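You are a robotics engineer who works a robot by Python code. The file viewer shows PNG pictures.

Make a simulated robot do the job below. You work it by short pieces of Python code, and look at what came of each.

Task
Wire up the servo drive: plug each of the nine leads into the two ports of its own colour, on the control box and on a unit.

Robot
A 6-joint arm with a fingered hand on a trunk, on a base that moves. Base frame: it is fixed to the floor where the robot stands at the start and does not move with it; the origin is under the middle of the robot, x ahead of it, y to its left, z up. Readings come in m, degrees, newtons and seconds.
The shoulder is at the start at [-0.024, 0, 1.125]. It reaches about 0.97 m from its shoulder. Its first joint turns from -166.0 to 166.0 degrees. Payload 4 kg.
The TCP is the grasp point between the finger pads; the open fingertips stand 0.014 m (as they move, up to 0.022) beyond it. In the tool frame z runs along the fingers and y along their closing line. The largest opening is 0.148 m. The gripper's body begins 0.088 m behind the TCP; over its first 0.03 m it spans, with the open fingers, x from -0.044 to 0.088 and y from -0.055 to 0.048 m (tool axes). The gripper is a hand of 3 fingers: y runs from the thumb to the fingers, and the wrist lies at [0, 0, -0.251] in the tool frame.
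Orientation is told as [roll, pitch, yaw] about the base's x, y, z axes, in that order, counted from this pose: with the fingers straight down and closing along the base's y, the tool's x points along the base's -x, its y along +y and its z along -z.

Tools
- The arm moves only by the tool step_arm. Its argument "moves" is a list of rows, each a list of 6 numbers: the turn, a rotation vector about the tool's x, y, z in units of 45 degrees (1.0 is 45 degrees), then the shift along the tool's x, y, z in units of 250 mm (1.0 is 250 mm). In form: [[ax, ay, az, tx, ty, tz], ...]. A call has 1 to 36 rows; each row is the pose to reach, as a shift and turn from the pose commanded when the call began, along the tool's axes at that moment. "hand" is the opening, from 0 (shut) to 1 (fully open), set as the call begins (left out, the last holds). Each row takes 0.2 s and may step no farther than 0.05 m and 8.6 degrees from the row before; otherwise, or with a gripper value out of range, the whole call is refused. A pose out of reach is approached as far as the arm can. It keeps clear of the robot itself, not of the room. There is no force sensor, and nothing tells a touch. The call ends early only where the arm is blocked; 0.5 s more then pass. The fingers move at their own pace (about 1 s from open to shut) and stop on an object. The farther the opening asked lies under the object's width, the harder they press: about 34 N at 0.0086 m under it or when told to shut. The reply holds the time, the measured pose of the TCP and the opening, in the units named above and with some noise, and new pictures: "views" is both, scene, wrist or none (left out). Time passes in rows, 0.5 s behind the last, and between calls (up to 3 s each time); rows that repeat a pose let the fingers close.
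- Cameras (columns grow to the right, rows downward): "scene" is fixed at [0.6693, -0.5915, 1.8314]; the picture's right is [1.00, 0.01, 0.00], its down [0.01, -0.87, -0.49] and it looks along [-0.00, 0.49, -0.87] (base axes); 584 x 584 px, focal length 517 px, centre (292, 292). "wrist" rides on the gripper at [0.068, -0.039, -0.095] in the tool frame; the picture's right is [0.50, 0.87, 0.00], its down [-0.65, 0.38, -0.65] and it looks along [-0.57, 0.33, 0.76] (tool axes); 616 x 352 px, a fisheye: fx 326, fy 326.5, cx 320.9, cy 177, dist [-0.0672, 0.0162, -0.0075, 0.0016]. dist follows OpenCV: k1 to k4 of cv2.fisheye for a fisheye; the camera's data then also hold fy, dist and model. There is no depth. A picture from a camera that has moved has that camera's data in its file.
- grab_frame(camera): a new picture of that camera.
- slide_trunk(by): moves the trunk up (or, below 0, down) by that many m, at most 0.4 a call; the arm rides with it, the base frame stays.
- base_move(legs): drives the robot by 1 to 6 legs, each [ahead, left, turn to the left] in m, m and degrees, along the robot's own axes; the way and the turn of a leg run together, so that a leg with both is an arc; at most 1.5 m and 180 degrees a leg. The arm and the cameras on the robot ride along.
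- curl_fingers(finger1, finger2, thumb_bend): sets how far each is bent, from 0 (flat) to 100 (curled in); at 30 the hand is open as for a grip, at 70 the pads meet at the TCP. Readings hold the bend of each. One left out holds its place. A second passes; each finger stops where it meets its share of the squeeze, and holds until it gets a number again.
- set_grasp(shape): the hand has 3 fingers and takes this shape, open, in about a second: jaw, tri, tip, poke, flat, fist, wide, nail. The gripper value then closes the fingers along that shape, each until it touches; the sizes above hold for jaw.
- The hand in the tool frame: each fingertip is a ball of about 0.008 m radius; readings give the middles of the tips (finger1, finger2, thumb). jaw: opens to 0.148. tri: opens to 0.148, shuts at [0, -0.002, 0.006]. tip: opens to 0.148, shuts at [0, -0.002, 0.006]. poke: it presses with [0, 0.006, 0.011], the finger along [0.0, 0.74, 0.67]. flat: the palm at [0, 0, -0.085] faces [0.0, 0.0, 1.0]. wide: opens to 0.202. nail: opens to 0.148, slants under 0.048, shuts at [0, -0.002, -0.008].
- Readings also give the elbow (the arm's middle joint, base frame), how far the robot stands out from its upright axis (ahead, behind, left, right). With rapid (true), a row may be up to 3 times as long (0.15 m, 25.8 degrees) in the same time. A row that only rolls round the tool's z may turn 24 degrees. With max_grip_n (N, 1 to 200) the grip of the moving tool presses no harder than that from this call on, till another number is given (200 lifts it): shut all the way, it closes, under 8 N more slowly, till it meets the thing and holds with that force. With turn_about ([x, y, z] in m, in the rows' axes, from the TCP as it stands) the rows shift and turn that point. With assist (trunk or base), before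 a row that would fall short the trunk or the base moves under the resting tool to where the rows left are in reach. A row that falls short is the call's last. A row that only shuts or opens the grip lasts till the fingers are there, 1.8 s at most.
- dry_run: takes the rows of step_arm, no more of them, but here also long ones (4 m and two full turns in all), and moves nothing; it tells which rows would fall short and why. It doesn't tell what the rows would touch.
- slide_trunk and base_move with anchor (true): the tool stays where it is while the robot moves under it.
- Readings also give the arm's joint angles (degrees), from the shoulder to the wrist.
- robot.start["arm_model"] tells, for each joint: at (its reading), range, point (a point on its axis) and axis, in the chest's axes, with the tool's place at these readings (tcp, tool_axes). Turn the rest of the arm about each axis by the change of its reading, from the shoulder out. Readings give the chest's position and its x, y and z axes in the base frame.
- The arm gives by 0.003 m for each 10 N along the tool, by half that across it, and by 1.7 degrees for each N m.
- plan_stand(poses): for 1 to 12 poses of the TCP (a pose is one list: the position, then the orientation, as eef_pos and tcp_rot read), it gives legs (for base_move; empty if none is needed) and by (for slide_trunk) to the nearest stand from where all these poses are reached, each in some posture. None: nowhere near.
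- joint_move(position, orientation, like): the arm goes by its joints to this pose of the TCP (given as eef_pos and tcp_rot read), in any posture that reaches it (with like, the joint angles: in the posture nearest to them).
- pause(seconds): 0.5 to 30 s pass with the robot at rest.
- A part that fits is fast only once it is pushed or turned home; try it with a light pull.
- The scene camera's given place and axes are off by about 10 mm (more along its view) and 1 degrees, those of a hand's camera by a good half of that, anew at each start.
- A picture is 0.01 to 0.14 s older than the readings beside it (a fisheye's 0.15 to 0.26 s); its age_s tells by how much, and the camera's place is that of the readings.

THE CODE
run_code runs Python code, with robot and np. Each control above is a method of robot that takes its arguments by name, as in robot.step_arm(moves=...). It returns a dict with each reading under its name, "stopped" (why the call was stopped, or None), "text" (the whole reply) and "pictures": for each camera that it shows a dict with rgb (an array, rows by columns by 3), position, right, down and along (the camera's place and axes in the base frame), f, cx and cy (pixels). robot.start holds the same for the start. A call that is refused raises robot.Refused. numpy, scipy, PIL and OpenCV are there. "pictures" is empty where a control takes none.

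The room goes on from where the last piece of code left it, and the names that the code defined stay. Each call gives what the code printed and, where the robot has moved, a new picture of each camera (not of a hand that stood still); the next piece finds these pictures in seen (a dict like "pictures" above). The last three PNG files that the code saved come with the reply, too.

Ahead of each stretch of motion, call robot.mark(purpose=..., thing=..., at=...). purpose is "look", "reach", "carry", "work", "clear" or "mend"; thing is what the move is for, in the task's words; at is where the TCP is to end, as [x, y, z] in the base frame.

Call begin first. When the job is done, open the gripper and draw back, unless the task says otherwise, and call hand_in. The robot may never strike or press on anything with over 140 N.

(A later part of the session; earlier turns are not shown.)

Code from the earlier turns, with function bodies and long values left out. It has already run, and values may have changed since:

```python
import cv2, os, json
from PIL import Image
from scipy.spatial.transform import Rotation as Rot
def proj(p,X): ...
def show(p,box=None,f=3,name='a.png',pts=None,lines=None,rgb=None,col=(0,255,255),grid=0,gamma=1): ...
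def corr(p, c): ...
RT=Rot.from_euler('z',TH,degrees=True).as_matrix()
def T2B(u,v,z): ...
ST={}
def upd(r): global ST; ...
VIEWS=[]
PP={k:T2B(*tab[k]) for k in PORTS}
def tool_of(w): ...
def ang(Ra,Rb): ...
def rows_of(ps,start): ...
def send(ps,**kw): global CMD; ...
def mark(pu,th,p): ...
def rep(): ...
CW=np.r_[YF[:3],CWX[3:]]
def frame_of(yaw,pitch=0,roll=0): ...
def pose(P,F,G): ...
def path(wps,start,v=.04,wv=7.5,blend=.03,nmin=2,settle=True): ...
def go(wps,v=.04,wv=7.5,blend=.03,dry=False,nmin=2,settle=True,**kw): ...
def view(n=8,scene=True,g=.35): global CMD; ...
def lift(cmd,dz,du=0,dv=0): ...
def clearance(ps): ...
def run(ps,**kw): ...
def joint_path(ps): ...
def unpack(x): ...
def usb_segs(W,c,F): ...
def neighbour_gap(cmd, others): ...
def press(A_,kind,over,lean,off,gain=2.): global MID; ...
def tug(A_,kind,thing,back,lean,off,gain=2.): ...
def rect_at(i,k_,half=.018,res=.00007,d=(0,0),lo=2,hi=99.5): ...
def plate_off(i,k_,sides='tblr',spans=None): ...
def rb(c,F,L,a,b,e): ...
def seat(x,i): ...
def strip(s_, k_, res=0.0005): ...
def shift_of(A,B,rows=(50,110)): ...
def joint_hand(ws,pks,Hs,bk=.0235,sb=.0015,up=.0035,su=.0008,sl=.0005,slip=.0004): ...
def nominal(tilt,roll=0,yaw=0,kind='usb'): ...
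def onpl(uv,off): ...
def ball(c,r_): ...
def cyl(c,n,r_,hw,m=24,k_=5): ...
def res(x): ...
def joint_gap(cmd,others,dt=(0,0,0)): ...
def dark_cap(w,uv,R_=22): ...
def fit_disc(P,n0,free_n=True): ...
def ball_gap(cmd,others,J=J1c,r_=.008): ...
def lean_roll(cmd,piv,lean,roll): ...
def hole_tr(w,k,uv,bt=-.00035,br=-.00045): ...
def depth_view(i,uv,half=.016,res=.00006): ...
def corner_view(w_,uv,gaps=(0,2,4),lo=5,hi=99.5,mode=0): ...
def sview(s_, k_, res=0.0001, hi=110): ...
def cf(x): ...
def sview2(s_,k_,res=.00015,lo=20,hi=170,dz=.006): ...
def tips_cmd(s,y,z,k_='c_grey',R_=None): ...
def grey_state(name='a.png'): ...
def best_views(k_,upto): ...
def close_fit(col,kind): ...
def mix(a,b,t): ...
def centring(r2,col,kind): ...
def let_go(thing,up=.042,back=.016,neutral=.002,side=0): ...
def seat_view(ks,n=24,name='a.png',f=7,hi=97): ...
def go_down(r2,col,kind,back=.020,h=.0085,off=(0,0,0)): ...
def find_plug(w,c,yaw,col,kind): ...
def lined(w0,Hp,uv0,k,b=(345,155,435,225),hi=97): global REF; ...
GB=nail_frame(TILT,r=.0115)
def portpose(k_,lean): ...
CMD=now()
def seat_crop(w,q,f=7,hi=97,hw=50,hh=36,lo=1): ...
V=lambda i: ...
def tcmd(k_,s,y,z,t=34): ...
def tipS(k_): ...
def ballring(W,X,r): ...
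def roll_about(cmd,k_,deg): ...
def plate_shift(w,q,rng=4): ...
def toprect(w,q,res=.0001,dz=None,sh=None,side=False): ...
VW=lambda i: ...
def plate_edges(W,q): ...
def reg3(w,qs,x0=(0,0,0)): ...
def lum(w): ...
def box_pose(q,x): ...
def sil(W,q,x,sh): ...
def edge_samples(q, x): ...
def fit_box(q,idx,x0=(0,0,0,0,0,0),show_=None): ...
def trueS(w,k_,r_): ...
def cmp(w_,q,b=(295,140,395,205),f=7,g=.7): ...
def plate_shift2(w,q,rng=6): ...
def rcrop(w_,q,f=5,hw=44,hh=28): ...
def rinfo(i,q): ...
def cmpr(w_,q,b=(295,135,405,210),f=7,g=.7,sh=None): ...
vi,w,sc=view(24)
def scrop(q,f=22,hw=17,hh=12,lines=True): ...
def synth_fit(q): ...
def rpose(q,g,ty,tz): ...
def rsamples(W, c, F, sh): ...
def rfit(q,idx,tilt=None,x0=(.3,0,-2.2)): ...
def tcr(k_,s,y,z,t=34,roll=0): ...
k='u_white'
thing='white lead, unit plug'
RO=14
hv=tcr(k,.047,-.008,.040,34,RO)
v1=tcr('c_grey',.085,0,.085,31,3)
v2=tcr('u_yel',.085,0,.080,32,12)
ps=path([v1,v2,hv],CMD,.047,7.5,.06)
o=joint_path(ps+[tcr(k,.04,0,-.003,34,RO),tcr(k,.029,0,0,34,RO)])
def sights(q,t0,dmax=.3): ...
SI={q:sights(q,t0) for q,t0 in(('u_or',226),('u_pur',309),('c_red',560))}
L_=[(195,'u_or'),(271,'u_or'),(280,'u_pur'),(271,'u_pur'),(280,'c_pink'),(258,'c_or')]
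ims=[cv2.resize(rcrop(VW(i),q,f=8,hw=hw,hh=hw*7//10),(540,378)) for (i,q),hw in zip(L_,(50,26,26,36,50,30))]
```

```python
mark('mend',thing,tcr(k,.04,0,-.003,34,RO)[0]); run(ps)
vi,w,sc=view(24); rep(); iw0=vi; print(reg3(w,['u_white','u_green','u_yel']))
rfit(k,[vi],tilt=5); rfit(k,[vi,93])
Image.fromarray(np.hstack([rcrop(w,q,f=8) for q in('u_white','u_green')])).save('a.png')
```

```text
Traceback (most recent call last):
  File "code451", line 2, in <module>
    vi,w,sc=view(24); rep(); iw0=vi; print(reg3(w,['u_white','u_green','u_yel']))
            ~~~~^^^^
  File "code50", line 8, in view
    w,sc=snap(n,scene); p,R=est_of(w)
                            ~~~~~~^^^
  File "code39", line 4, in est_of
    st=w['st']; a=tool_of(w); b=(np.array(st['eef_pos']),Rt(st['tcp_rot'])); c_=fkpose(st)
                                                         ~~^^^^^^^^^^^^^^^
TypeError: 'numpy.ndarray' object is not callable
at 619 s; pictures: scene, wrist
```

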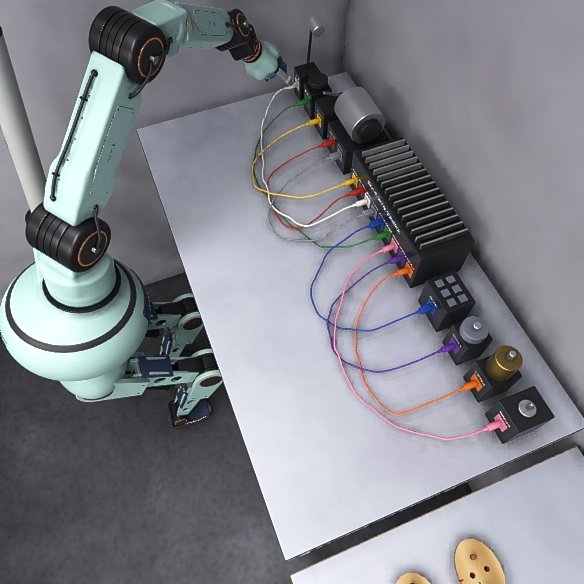

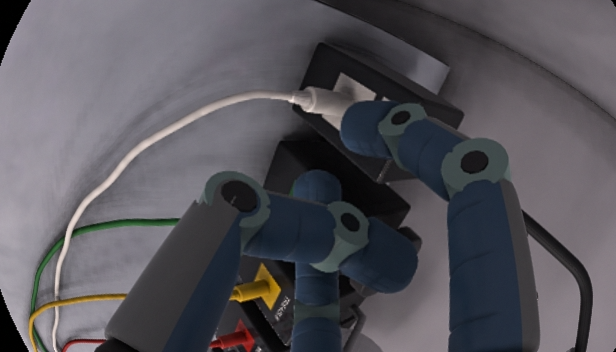

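```python
def Rt(rpy): return Rot.from_euler('xyz',rpy,degrees=True).as_matrix()@np.diag([-1.,1,-1])
print([round(ang(Rt(VW(i)['st']['tcp_rot']),tool_of(VW(i))[1]),2) for i in(88,93,240,256,280)])
vi,w,sc=view(24); rep(); iw0=vi; print(reg3(w,['u_white','u_green','u_yel']))
rfit(k,[vi],tilt=5); rfit(k,[vi,93])
Image.fromarray(np.hstack([rcrop(w,q,f=8) for q in('u_white','u_yel')])).save('a.png')
```

```text
[np.float64(0.09), np.float64(0.04), np.float64(0.27), np.float64(0.1), np.float64(0.2)]
tcp(T) [0.79   0.3162 0.9048] err mm [ 1.1  0.  -1.1] deg [-0.1   0.18 -0.2 ] q [-38.4, 29.5, 0.0, 84.8, -39.4, 26.5, 71.1] bend [64.0, 64.0, 100.0] tips [[0.0166, 0.0101, 0.0065], [-0.0166, 0.0099, 0.0065], [0.0004, 0.0281, -0.0385]]
[-0.05  0.8  -0.21]
u_white [287] gap 1.25 tail y -0.43 z -2.23 tilt 5.0 grow 0.60 n 153 rms 0.17
u_white [287, 93] gap 0.67 tail y -0.76 z -3.19 tilt 7.2 grow 0.61 n 297 rms 0.17
at 619 s; pictures: a.png
```

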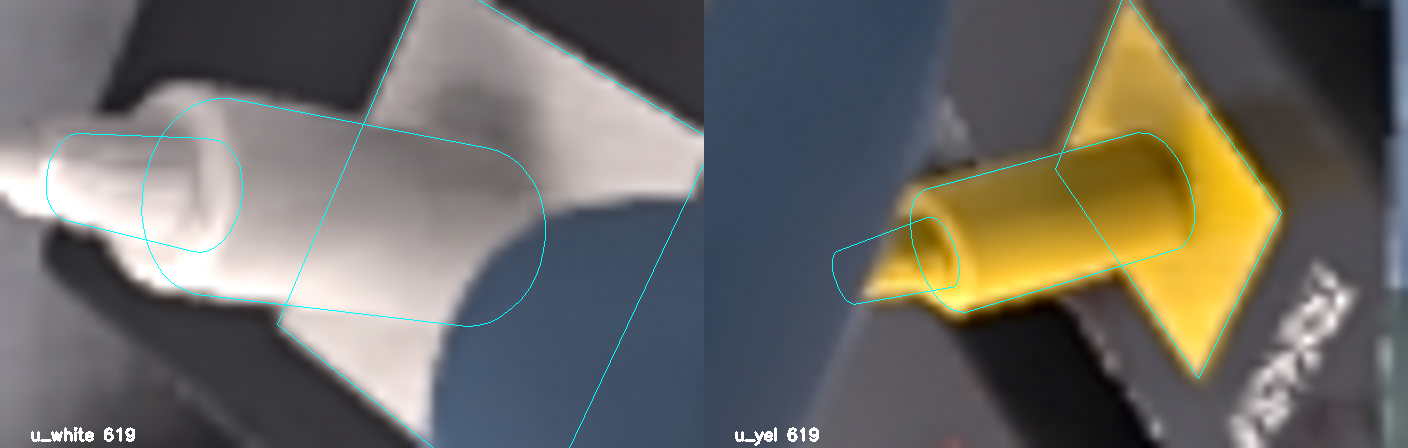

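```python
tg=tcr(k,.0398,.0006,-.0036,34,RO); clearance([tg])
go([lift(tg,.016,-.002,-.003),tg],v=.014,nmin=4,blend=.008)
vi,w,sc=view(20); rep(); r_=reg3(w,['u_white','u_green','u_yel']); print(r_,plate_shift2(w,k,7)); trueS(w,k,r_)
Image.fromarray(cmpr(w,k,f=10)).save('a.png'); w_a=w
```

```text
clear: box 0.031 table 0.042 wall 0.010 rows 1
tcp(T) [0.7958 0.325  0.8622] err mm [ 0.2  0.1 -0.4] deg [-0.07  0.19 -0.23] q [-38.3, 34.1, 0.0, 84.0, -44.9, 23.5, 77.1] bend [64.0, 64.0, 100.0] tips [[0.0166, 0.0101, 0.0065], [-0.0166, 0.0099, 0.0065], [0.0005, 0.0281, -0.0375]]
[ 1.75 -1.91  0.4 ] [0.6 3. ]
pinch point rel. real port: s 41.4 y 2.6 z -4.3
at 621 s; pictures: scene, wrist, a.png
```

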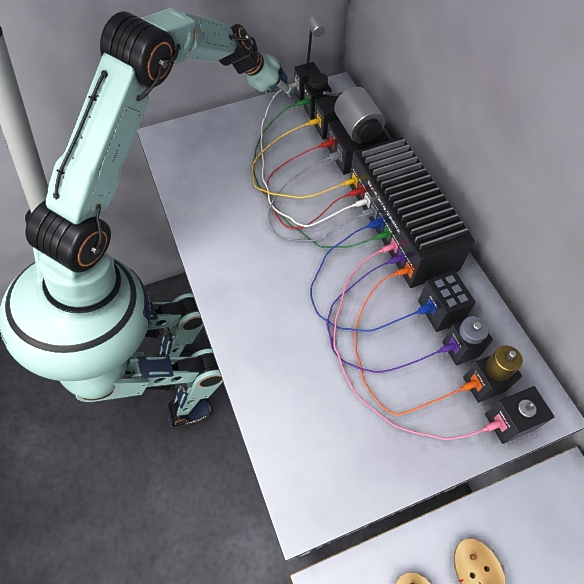

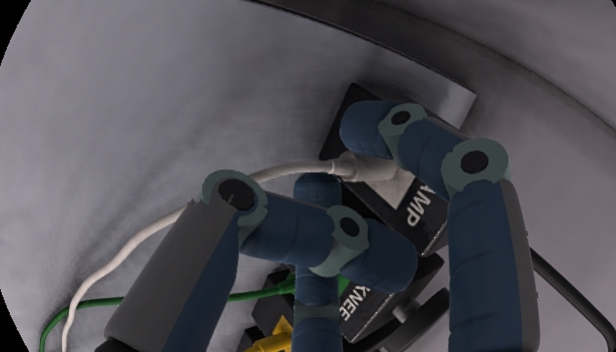

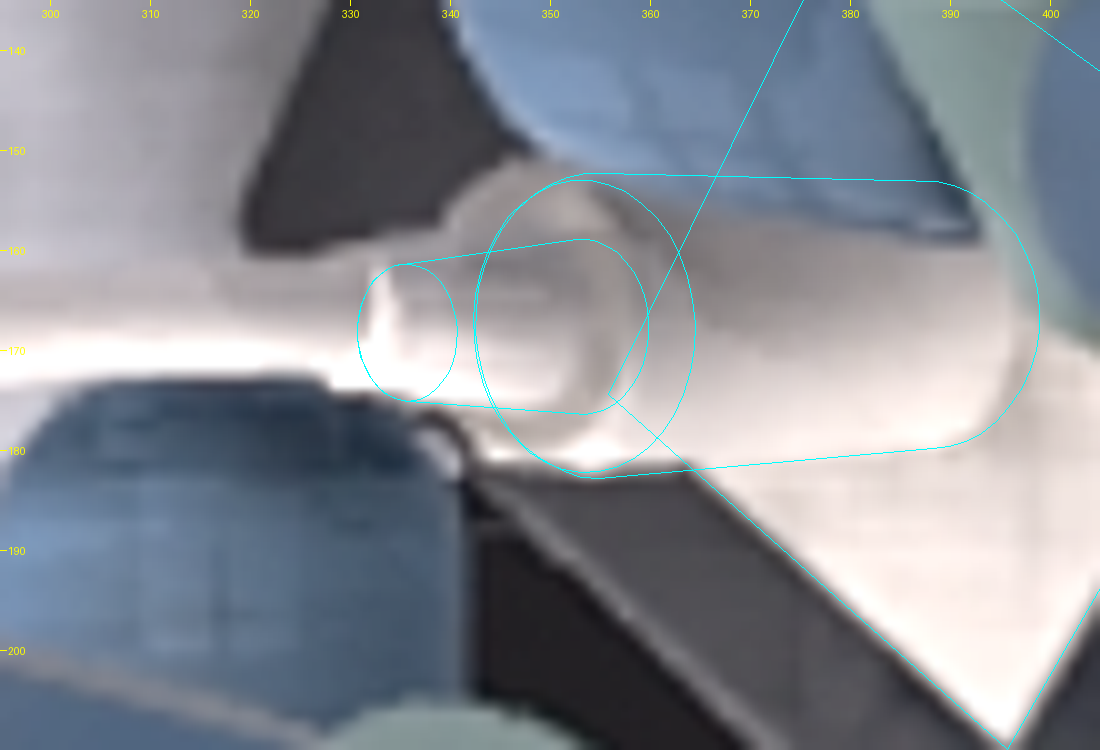

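```python
g=lift(CMD,.0013,.0006,-.0027); send([mix(CMD,g,.7),g,g])
vi,w,sc=view(20); rep(); r_=reg3(w,['u_white','u_green','u_yel']); print(r_,plate_shift2(w,k,7)); trueS(w,k,r_)
Image.fromarray(cmpr(w,k,f=10)).save('a.png'); w_a=w
```

```text
tcp(T) [0.7976 0.3229 0.8648] err mm [0.9 0.5 0.5] deg [ 0.01  0.11 -0.16] q [-38.0, 33.9, 0.0, 84.0, -44.2, 23.5, 76.4] bend [64.0, 64.0, 100.0] tips [[0.0166, 0.0101, 0.0065], [-0.0166, 0.0099, 0.0065], [0.0005, 0.0281, -0.0375]]
[ 1.54 -2.2  -0.1 ] [-0.4  3.2]
pinch point rel. real port: s 40.1 y 0.4 z -2.2
at 622 s; pictures: scene, wrist, a.png
```

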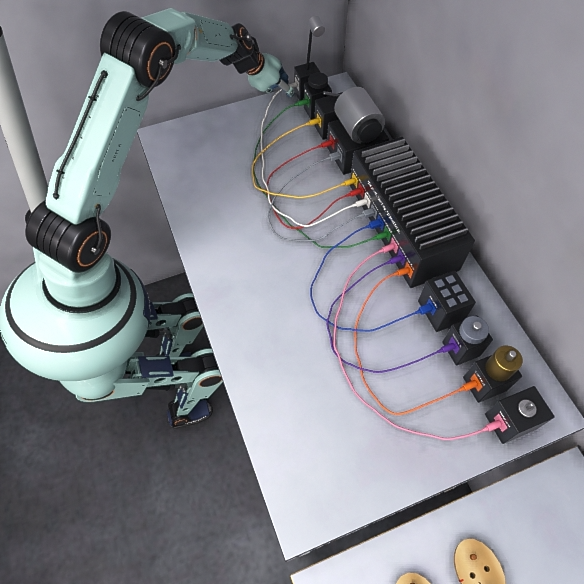

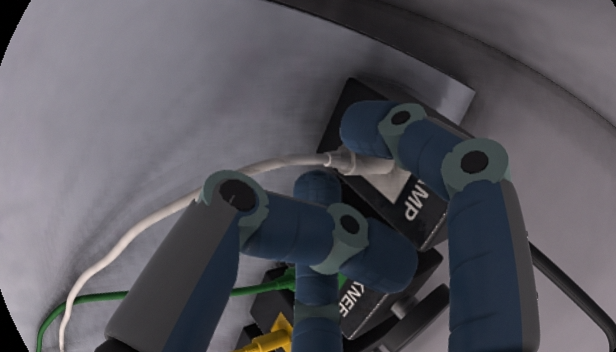

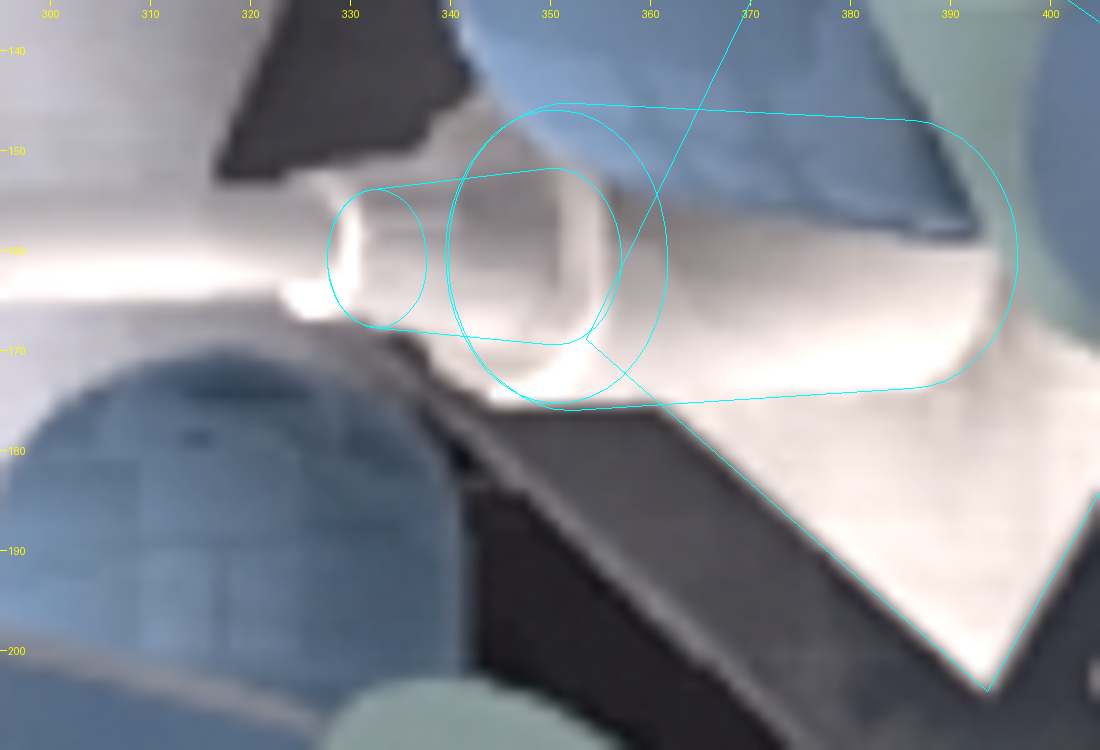

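```python
QS=['u_white','u_green','u_yel']
upd(robot.curl_fingers(finger1=71,finger2=71)); print(ST['bend'],ST['fingertips'][:2])
vi,w_b,sc=view(16,False); trueS(w_b,k,reg3(w_b,QS))
tg=lift(CMD,0,-.0055,0); mark('work',thing,tg[0]); go([tg],v=.003,nmin=4)
vi,w,sc=view(16,True,None); rep(); tipS(k); trueS(w,k,reg3(w,QS))
Image.fromarray(np.vstack([np.hstack([cmpr(w_a,k),cmpr(w_b,k)]),np.hstack([cmpr(w,k),cmpr(w,k)*0])])).save('a.png')
```

```text
[69.0, 70.0, 100.0] [[0.0096, 0.0037, 0.0053], [-0.0082, 0.0039, 0.0056]]
pinch point rel. real port: s 38.1 y -0.7 z -1.9
tcp(T) [0.7948 0.3227 0.8635] err mm [ 2.6  0.1 -0.6] deg [ 0.14 -0.28  0.14] q [-38.1, 33.4, 0.0, 85.2, -46.1, 22.7, 78.2] bend [68.0, 68.0, 100.0] tips [[0.0091, 0.006, 0.0065], [-0.0075, 0.0059, 0.0063], [0.0, 0.0278, -0.0405]]
tips s,y,z [[37.6, 7.0, 0.5], [37.9, -9.1, -3.5]]
pinch point rel. real port: s 41.0 y -0.7 z -1.8
at 625 s; pictures: scene, wrist, a.png
```

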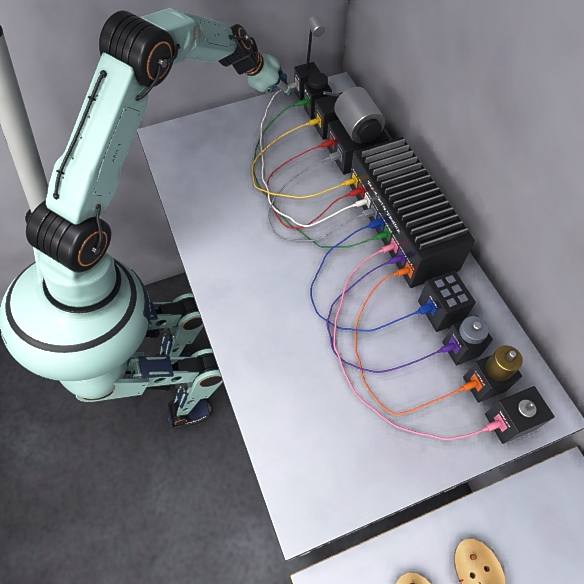

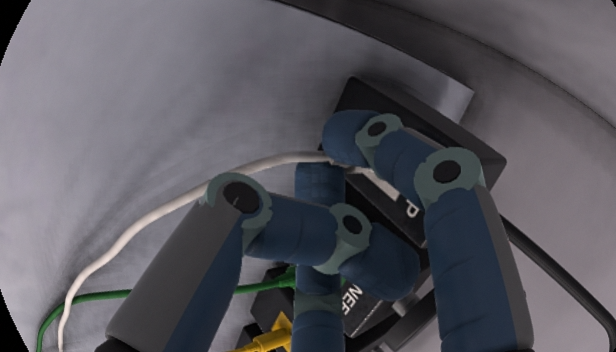

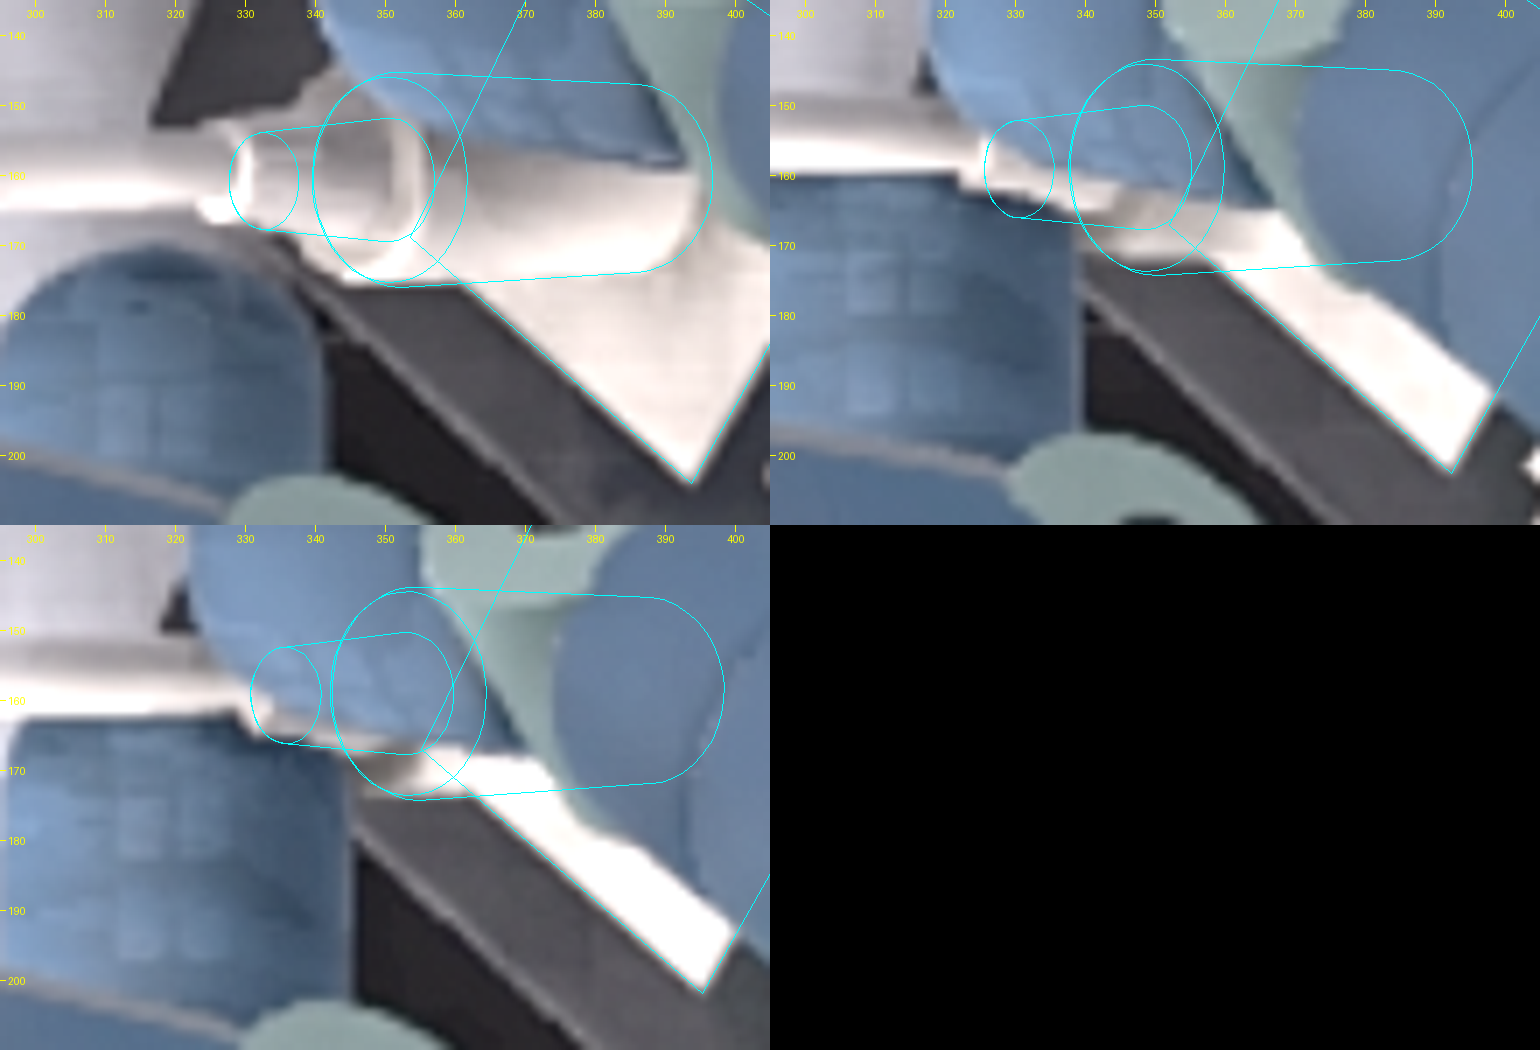

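```python
tg=lift(CMD,.0032,-.0012,.0008); send([mix(CMD,tg,.35),mix(CMD,tg,.75),tg,tg])
w_c=w; vi,w,sc=view(16,True,None); rep(); tipS(k); trueS(w,k,reg3(w,QS))
Image.fromarray(np.hstack([cmpr(w_c,k),cmpr(w,k)])).save('a.png')
```

```text
tcp(T) [0.794  0.3234 0.8663] err mm [ 3.1 -0.  -1.1] deg [ 0.21 -0.15  0.08] q [-38.3, 33.1, 0.0, 85.3, -45.8, 23.0, 77.9] bend [68.0, 68.0, 100.0] tips [[0.0093, 0.0069, 0.0067], [-0.0083, 0.0073, 0.0069], [0.0, 0.0278, -0.0405]]
tips s,y,z [[37.6, 7.7, 3.6], [37.2, -9.3, -0.7]]
pinch point rel. real port: s 42.3 y -0.0 z 0.0
at 625 s; pictures: scene, wrist, a.png
```

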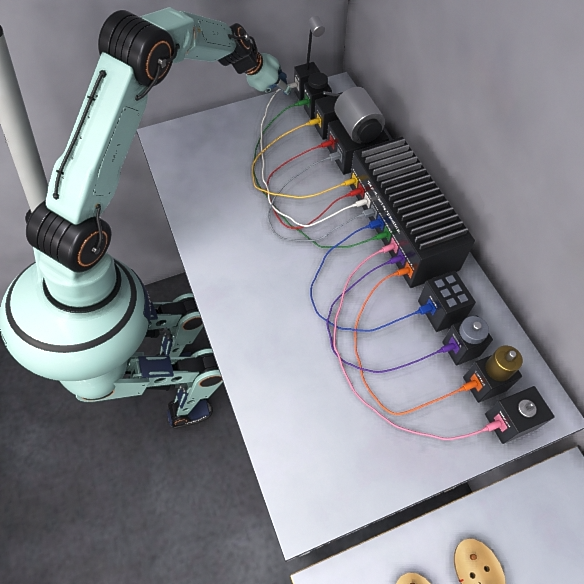

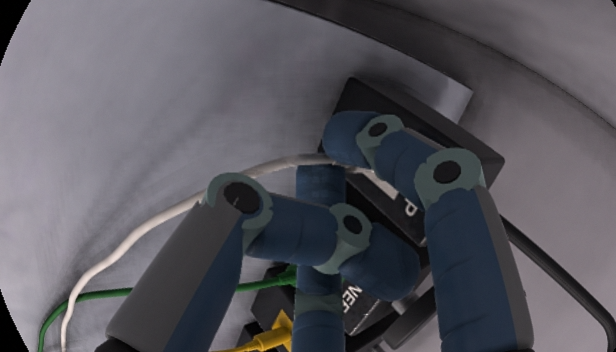

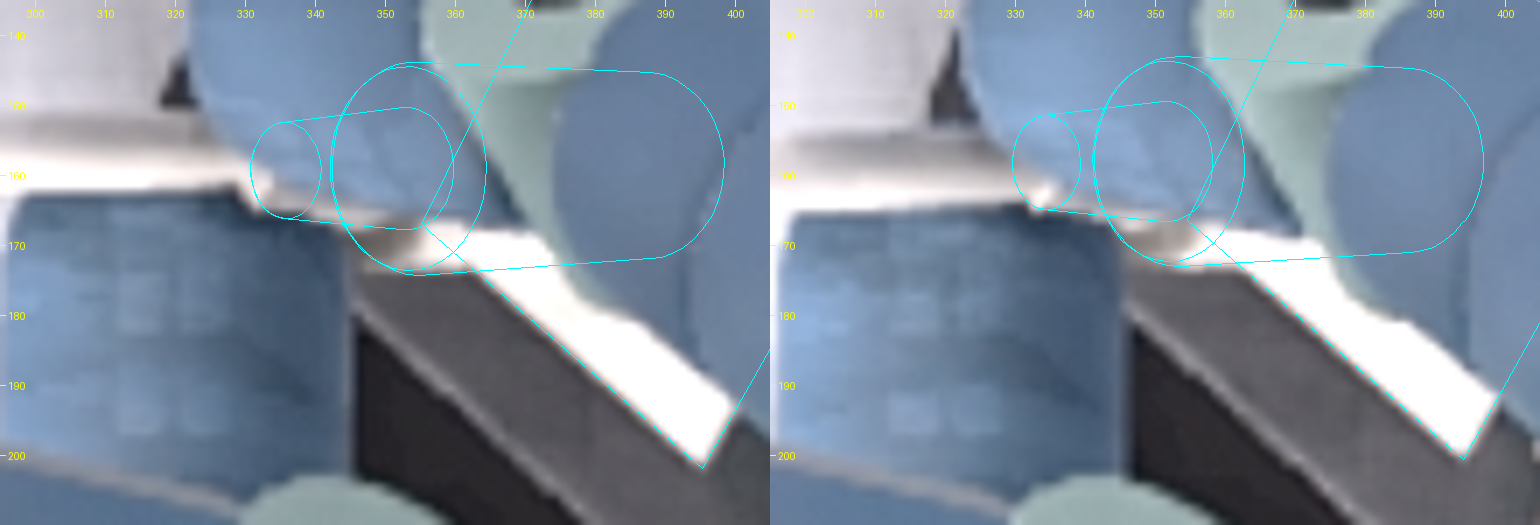

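```python
tg=lift(CMD,.0003,.0162,.0004); mark('mend',thing,tg[0]); clearance([tg]); go([tg],v=.005,nmin=5)
w_c=w; vi,w,sc=view(16,True,None); rep(); tipS(k); trueS(w,k,reg3(w,QS))
Image.fromarray(np.hstack([cmpr(w_c,k),cmpr(w,k)])).save('a.png')
```

```text
clear: box 0.019 table 0.046 wall 0.011 rows 1
tcp(T) [0.8043 0.3241 0.8679] err mm [-2.9  0.3  0.3] deg [-0.04 -0.03  0.17] q [-37.6, 34.4, 0.0, 82.4, -42.0, 23.8, 73.5] bend [71.0, 71.0, 100.0] tips [[0.009, -0.0009, 0.0052], [-0.0083, -0.0014, 0.005], [0.0, 0.0278, -0.0405]]
tips s,y,z [[34.7, 8.9, 2.1], [35.2, -7.8, -2.2]]
pinch point rel. real port: s 32.5 y 0.5 z 0.7
at 627 s; pictures: scene, wrist, a.png
```

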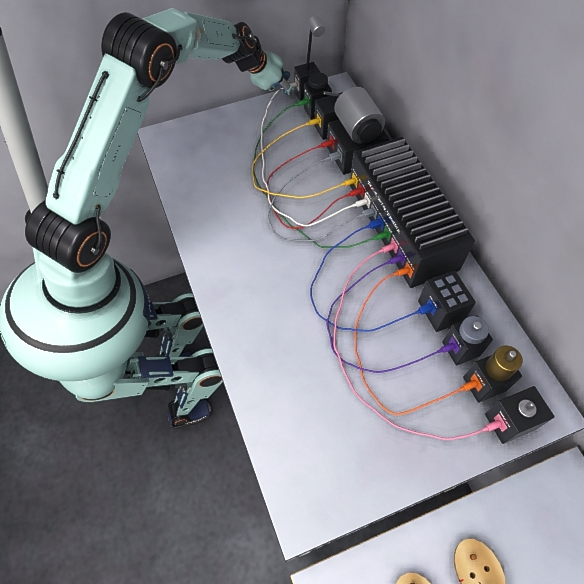

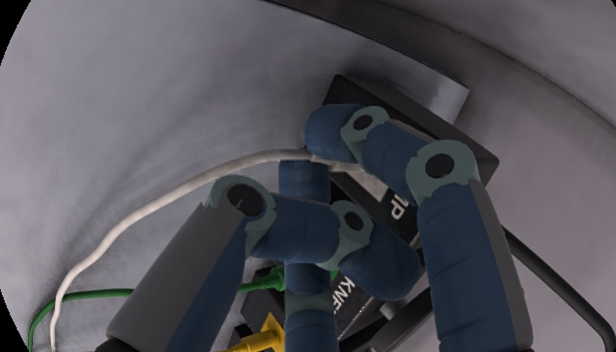

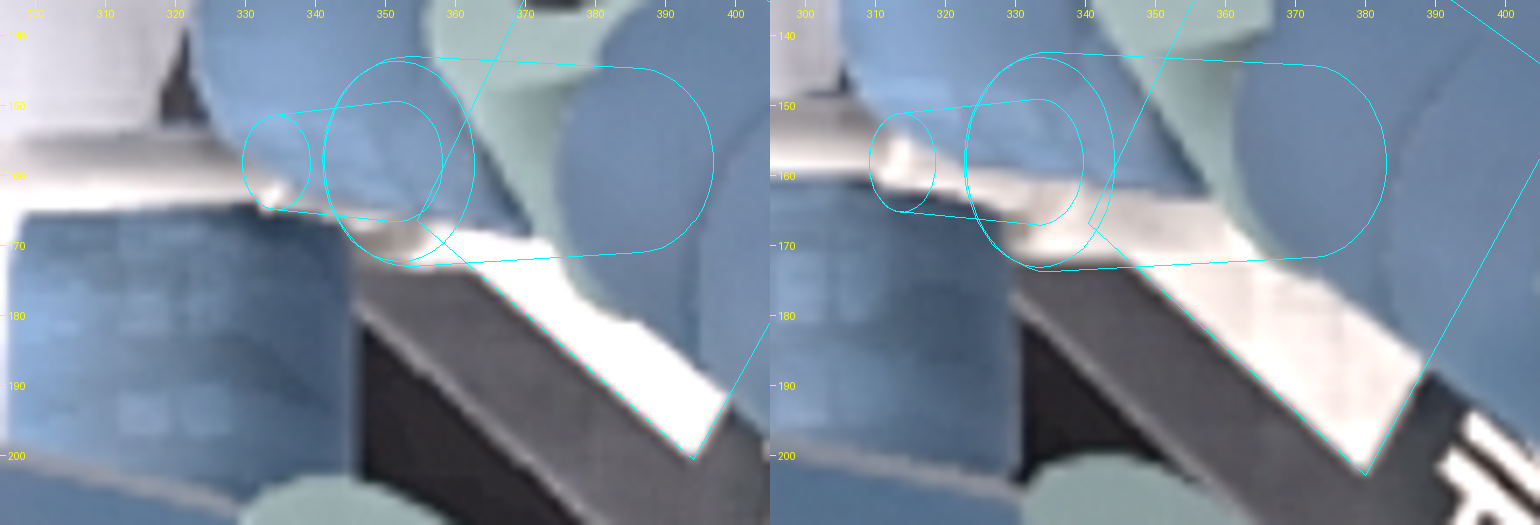

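```python
tg=lift(CMD,.0022,.0018,0); send([mix(CMD,tg,.5),tg,tg])
w_c=w; vi,w,sc=view(16,True,None); rep(); tipS(k); trueS(w,k,reg3(w,QS))
Image.fromarray(np.hstack([cmpr(w_c,k),cmpr(w,k)])).save('a.png')
```

```text
tcp(T) [0.8056 0.3241 0.8688] err mm [-3.3  0.3 -1. ] deg [-0.03 -0.    0.2 ] q [-37.5, 34.5, 0.0, 82.0, -41.4, 24.0, 72.8] bend [71.0, 71.0, 100.0] tips [[0.0097, -0.0017, 0.0053], [-0.0081, -0.0027, 0.0043], [0.0, 0.0278, -0.0405]]
tips s,y,z [[33.9, 9.8, 2.7], [35.3, -7.5, -1.4]]
pinch point rel. real port: s 30.9 y 0.6 z 1.2
at 628 s; pictures: scene, wrist, a.png
```

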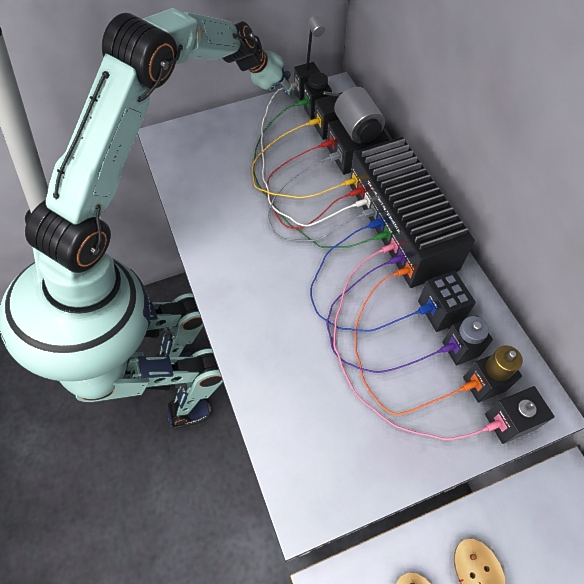

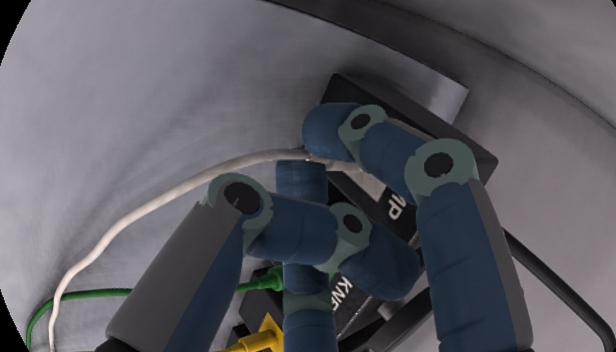

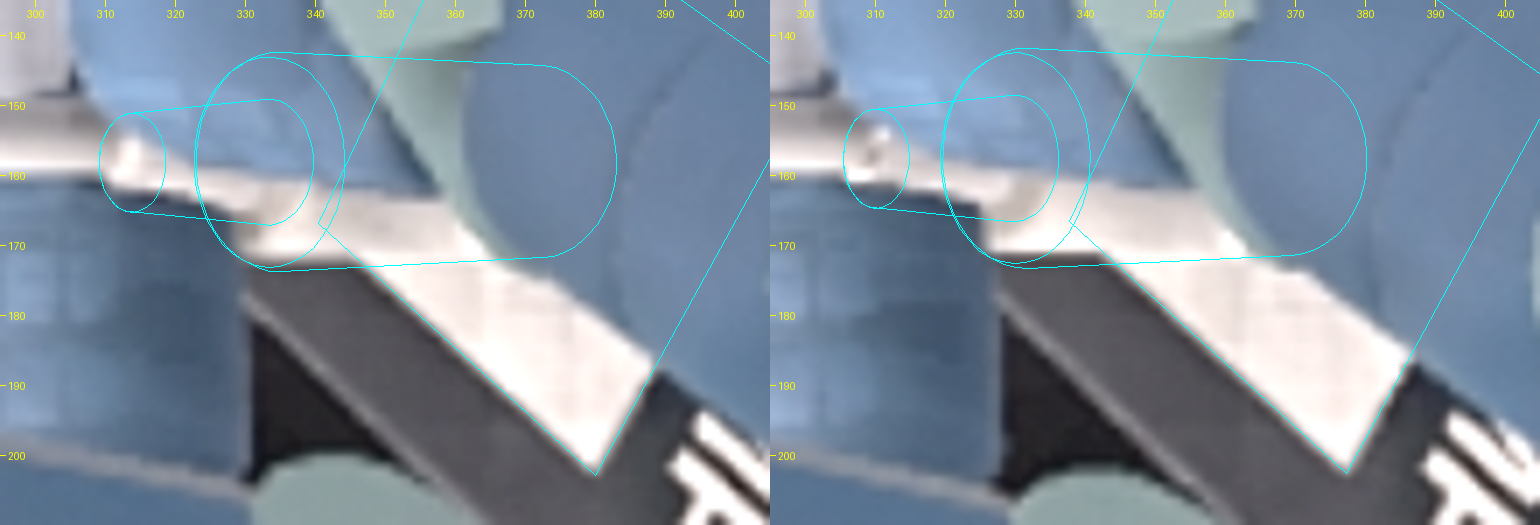

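```python
tg=lift(CMD,.0026,0,-.0005); send([mix(CMD,tg,.5),tg,tg])
w_c=w; vi,w,sc=view(16,True,None); rep(); tipS(k); trueS(w,k,reg3(w,QS))
Image.fromarray(np.hstack([cmpr(w_c,k),cmpr(w,k)])).save('a.png')
```

```text
tcp(T) [0.8063 0.3229 0.8714] err mm [-2.7 -0.4 -1. ] deg [-0.    0.06  0.23] q [-37.4, 34.3, 0.0, 81.9, -40.6, 24.3, 72.0] bend [71.0, 71.0, 100.0] tips [[0.0089, -0.003, 0.0039], [-0.0081, -0.0027, 0.0043], [0.0, 0.0278, -0.0405]]
tips s,y,z [[35.1, 7.7, 5.5], [34.7, -8.8, 1.2]]
pinch point rel. real port: s 29.8 y -0.4 z 4.3
at 628 s; pictures: scene, wrist, a.png
```

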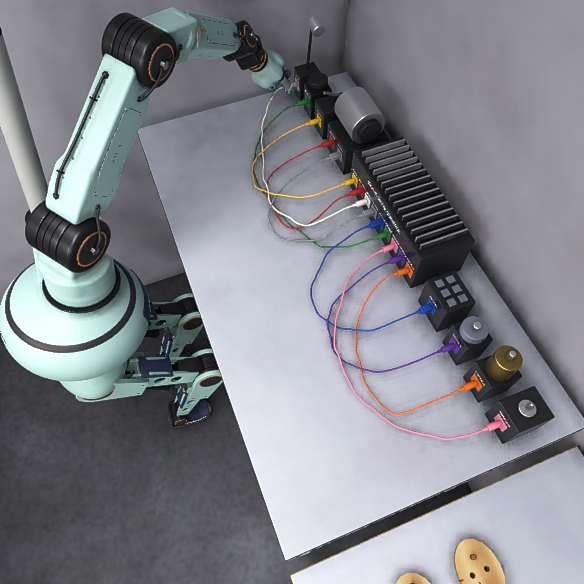

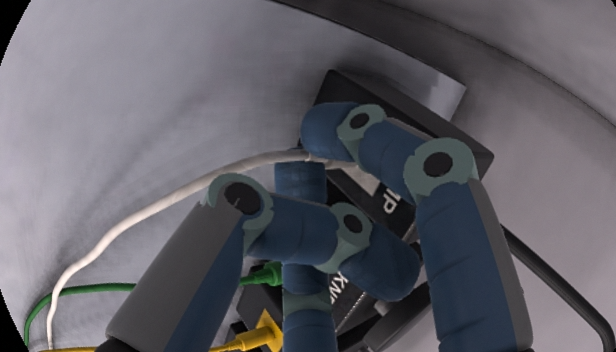

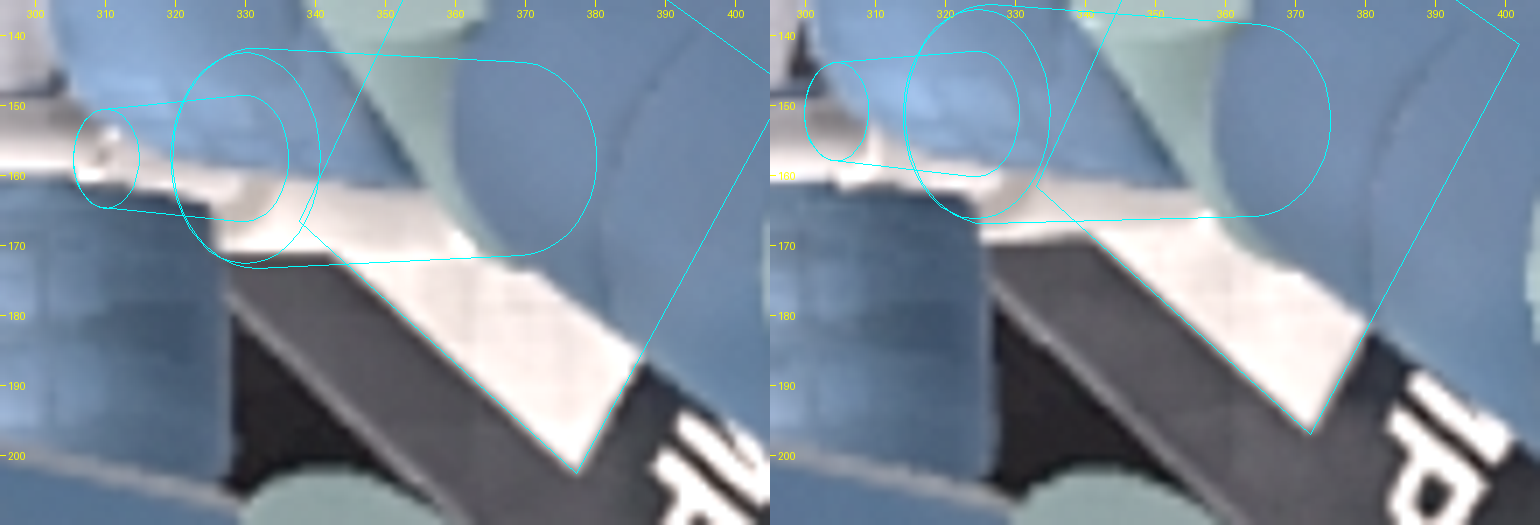

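```python
tg=lift(CMD,-.0044,-.0110,.0005); mark('work',thing,tg[0]); go([tg],v=.005,nmin=4)
w_c=w; vi,w,sc=view(16,True,None); rep(); tipS(k); trueS(w,k,reg3(w,QS))
Image.fromarray(np.hstack([cmpr(w_c,k),cmpr(w,k)])).save('a.png')
```

```text
tcp(T) [0.7984 0.3229 0.8687] err mm [ 0.4 -0.9  0.7] deg [ 0.25 -0.16  0.12] q [-37.9, 33.6, 0.0, 84.0, -44.0, 23.3, 75.9] bend [69.0, 70.0, 100.0] tips [[0.009, 0.0026, 0.0066], [-0.0073, 0.0033, 0.0058], [0.0, 0.0278, -0.0405]]
tips s,y,z [[36.9, 7.5, 3.7], [36.8, -8.5, 0.7]]
pinch point rel. real port: s 37.3 y -0.2 z 1.4
at 630 s; pictures: scene, wrist, a.png
```

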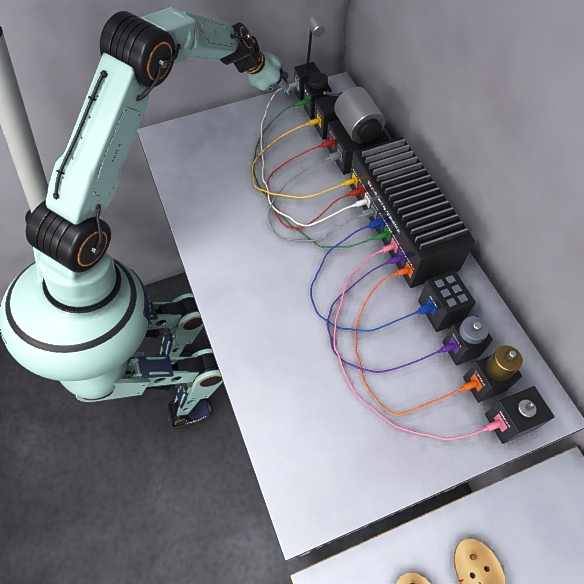

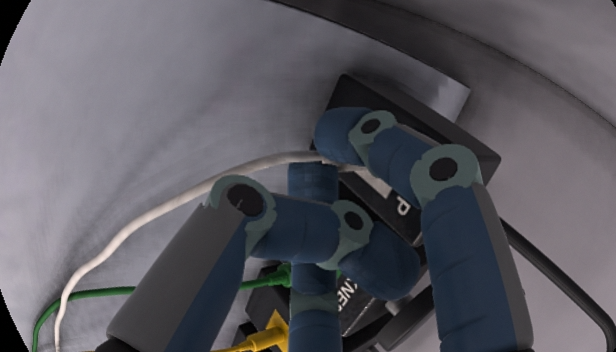

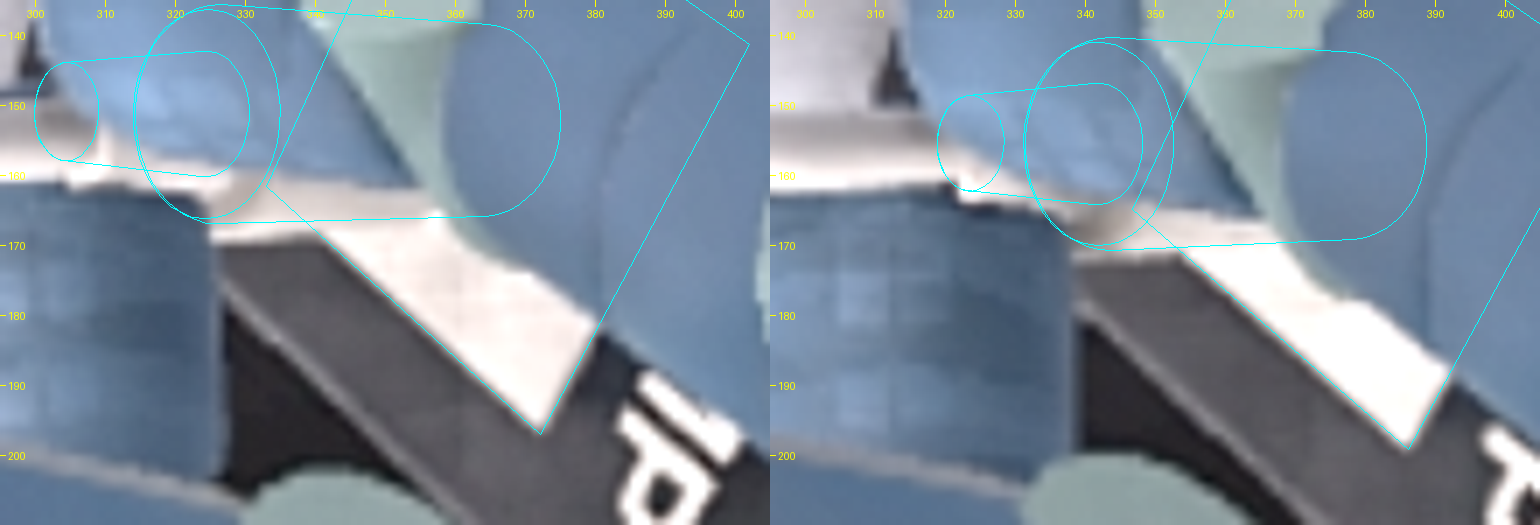

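```python
tg=lift(CMD,.048,-.010,-.010); mark('clear',thing,tg[0])
upd(robot.curl_fingers(finger1=64,finger2=64))
go([lift(CMD,.013,-.001,-.003),tg],v=.016,nmin=4,blend=.008)
vi,w,sc=view(24); rep(); rfit(k,[vi],x0=(0,0,0),tilt=1.5)
Image.fromarray(np.hstack([rcrop(a,k,f=8) for a in(VW(iw0),w)])).save('a.png')
```

```text
tcp(T) [0.7882 0.3127 0.9164] err mm [ 0.1 -0.7  0.3] deg [ 0.04 -0.04  0.14] q [-38.4, 27.9, 0.0, 85.6, -38.7, 26.7, 70.2] bend [64.0, 64.0, 99.0] tips [[0.0172, 0.0093, 0.0055], [-0.0169, 0.0092, 0.0058], [0.0, 0.0281, -0.0382]]
u_white [297] gap 1.72 tail y 0.14 z 0.67 tilt 1.5 grow 0.37 n 136 rms 0.25
at 633 s; pictures: scene, wrist, a.png
```

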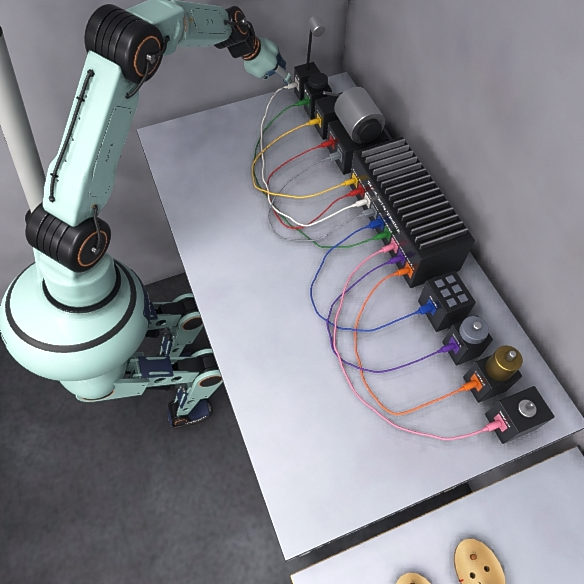

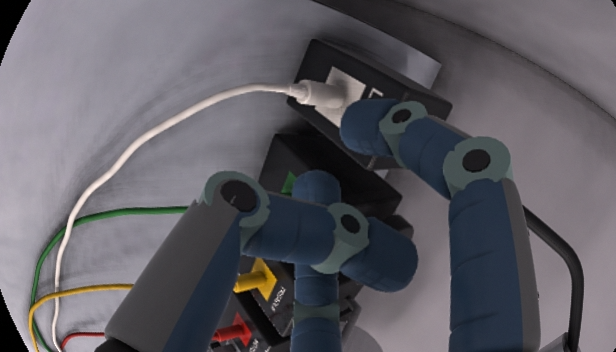

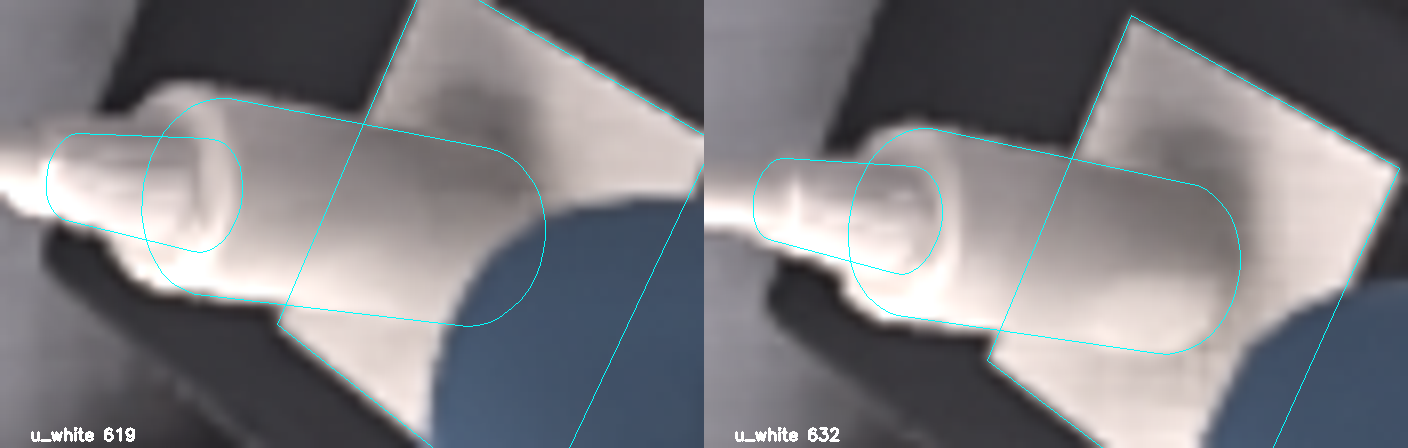

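```python
end=pose(T2B(.56,.12,1.04),frame_of(0),GB)
ps=path([lift(mix(CMD,end,.3),.004,-.02,0),end],CMD,.047,7.5,.04); clearance(ps); joint_path(ps)
mark('clear','hand, job done',end[0]); run(ps,hand=1.0); rep()
fr=[robot.grab_frame(camera='scene')['pictures']['scene'] for _ in range(32)]
sc=dict(fr[0]); sc['f32']=np.mean([f['rgb'].astype(np.float32) for f in fr],0)
show(sc,(235,0,584,470),3,'a.png',rgb=np.clip(sc['f32'],0,255).astype(np.uint8))
s0=robot.start['pictures']['scene']; show(s0,(235,0,584,470),3,'b.png',rgb=s0['rgb'])
ims=[scrop(q,8,lines=False) for q in PP]; Image.fromarray(np.vstack([np.hstack(ims[j:j+6]) for j in range(0,18,6)])).save('c.png')
```

```text
clear: box 0.048 table 0.099 wall 0.027 rows 11
min |j5| 27 max step [1. 6. 7. 2. 4. 3.] range [-43. -15.  88. -40.  27.  58.] [-39.  26. 121. -31.  50.  72.] err 0.0
tcp(T) [0.5577 0.1171 1.0302] err mm [-0.1 -2.9 -0.6] deg [ 0.09 -0.11  0.2 ] q [-42.5, -15.1, 0.0, 121.6, -30.6, 49.9, 57.3] bend [30.0, 30.0, 30.0] tips [[0.0711, 0.0405, 0.0063], [-0.0709, 0.0413, 0.0057], [-0.0004, -0.0835, 0.006]]
at 635 s; pictures: scene, wrist, a.png, b.png, c.png
```

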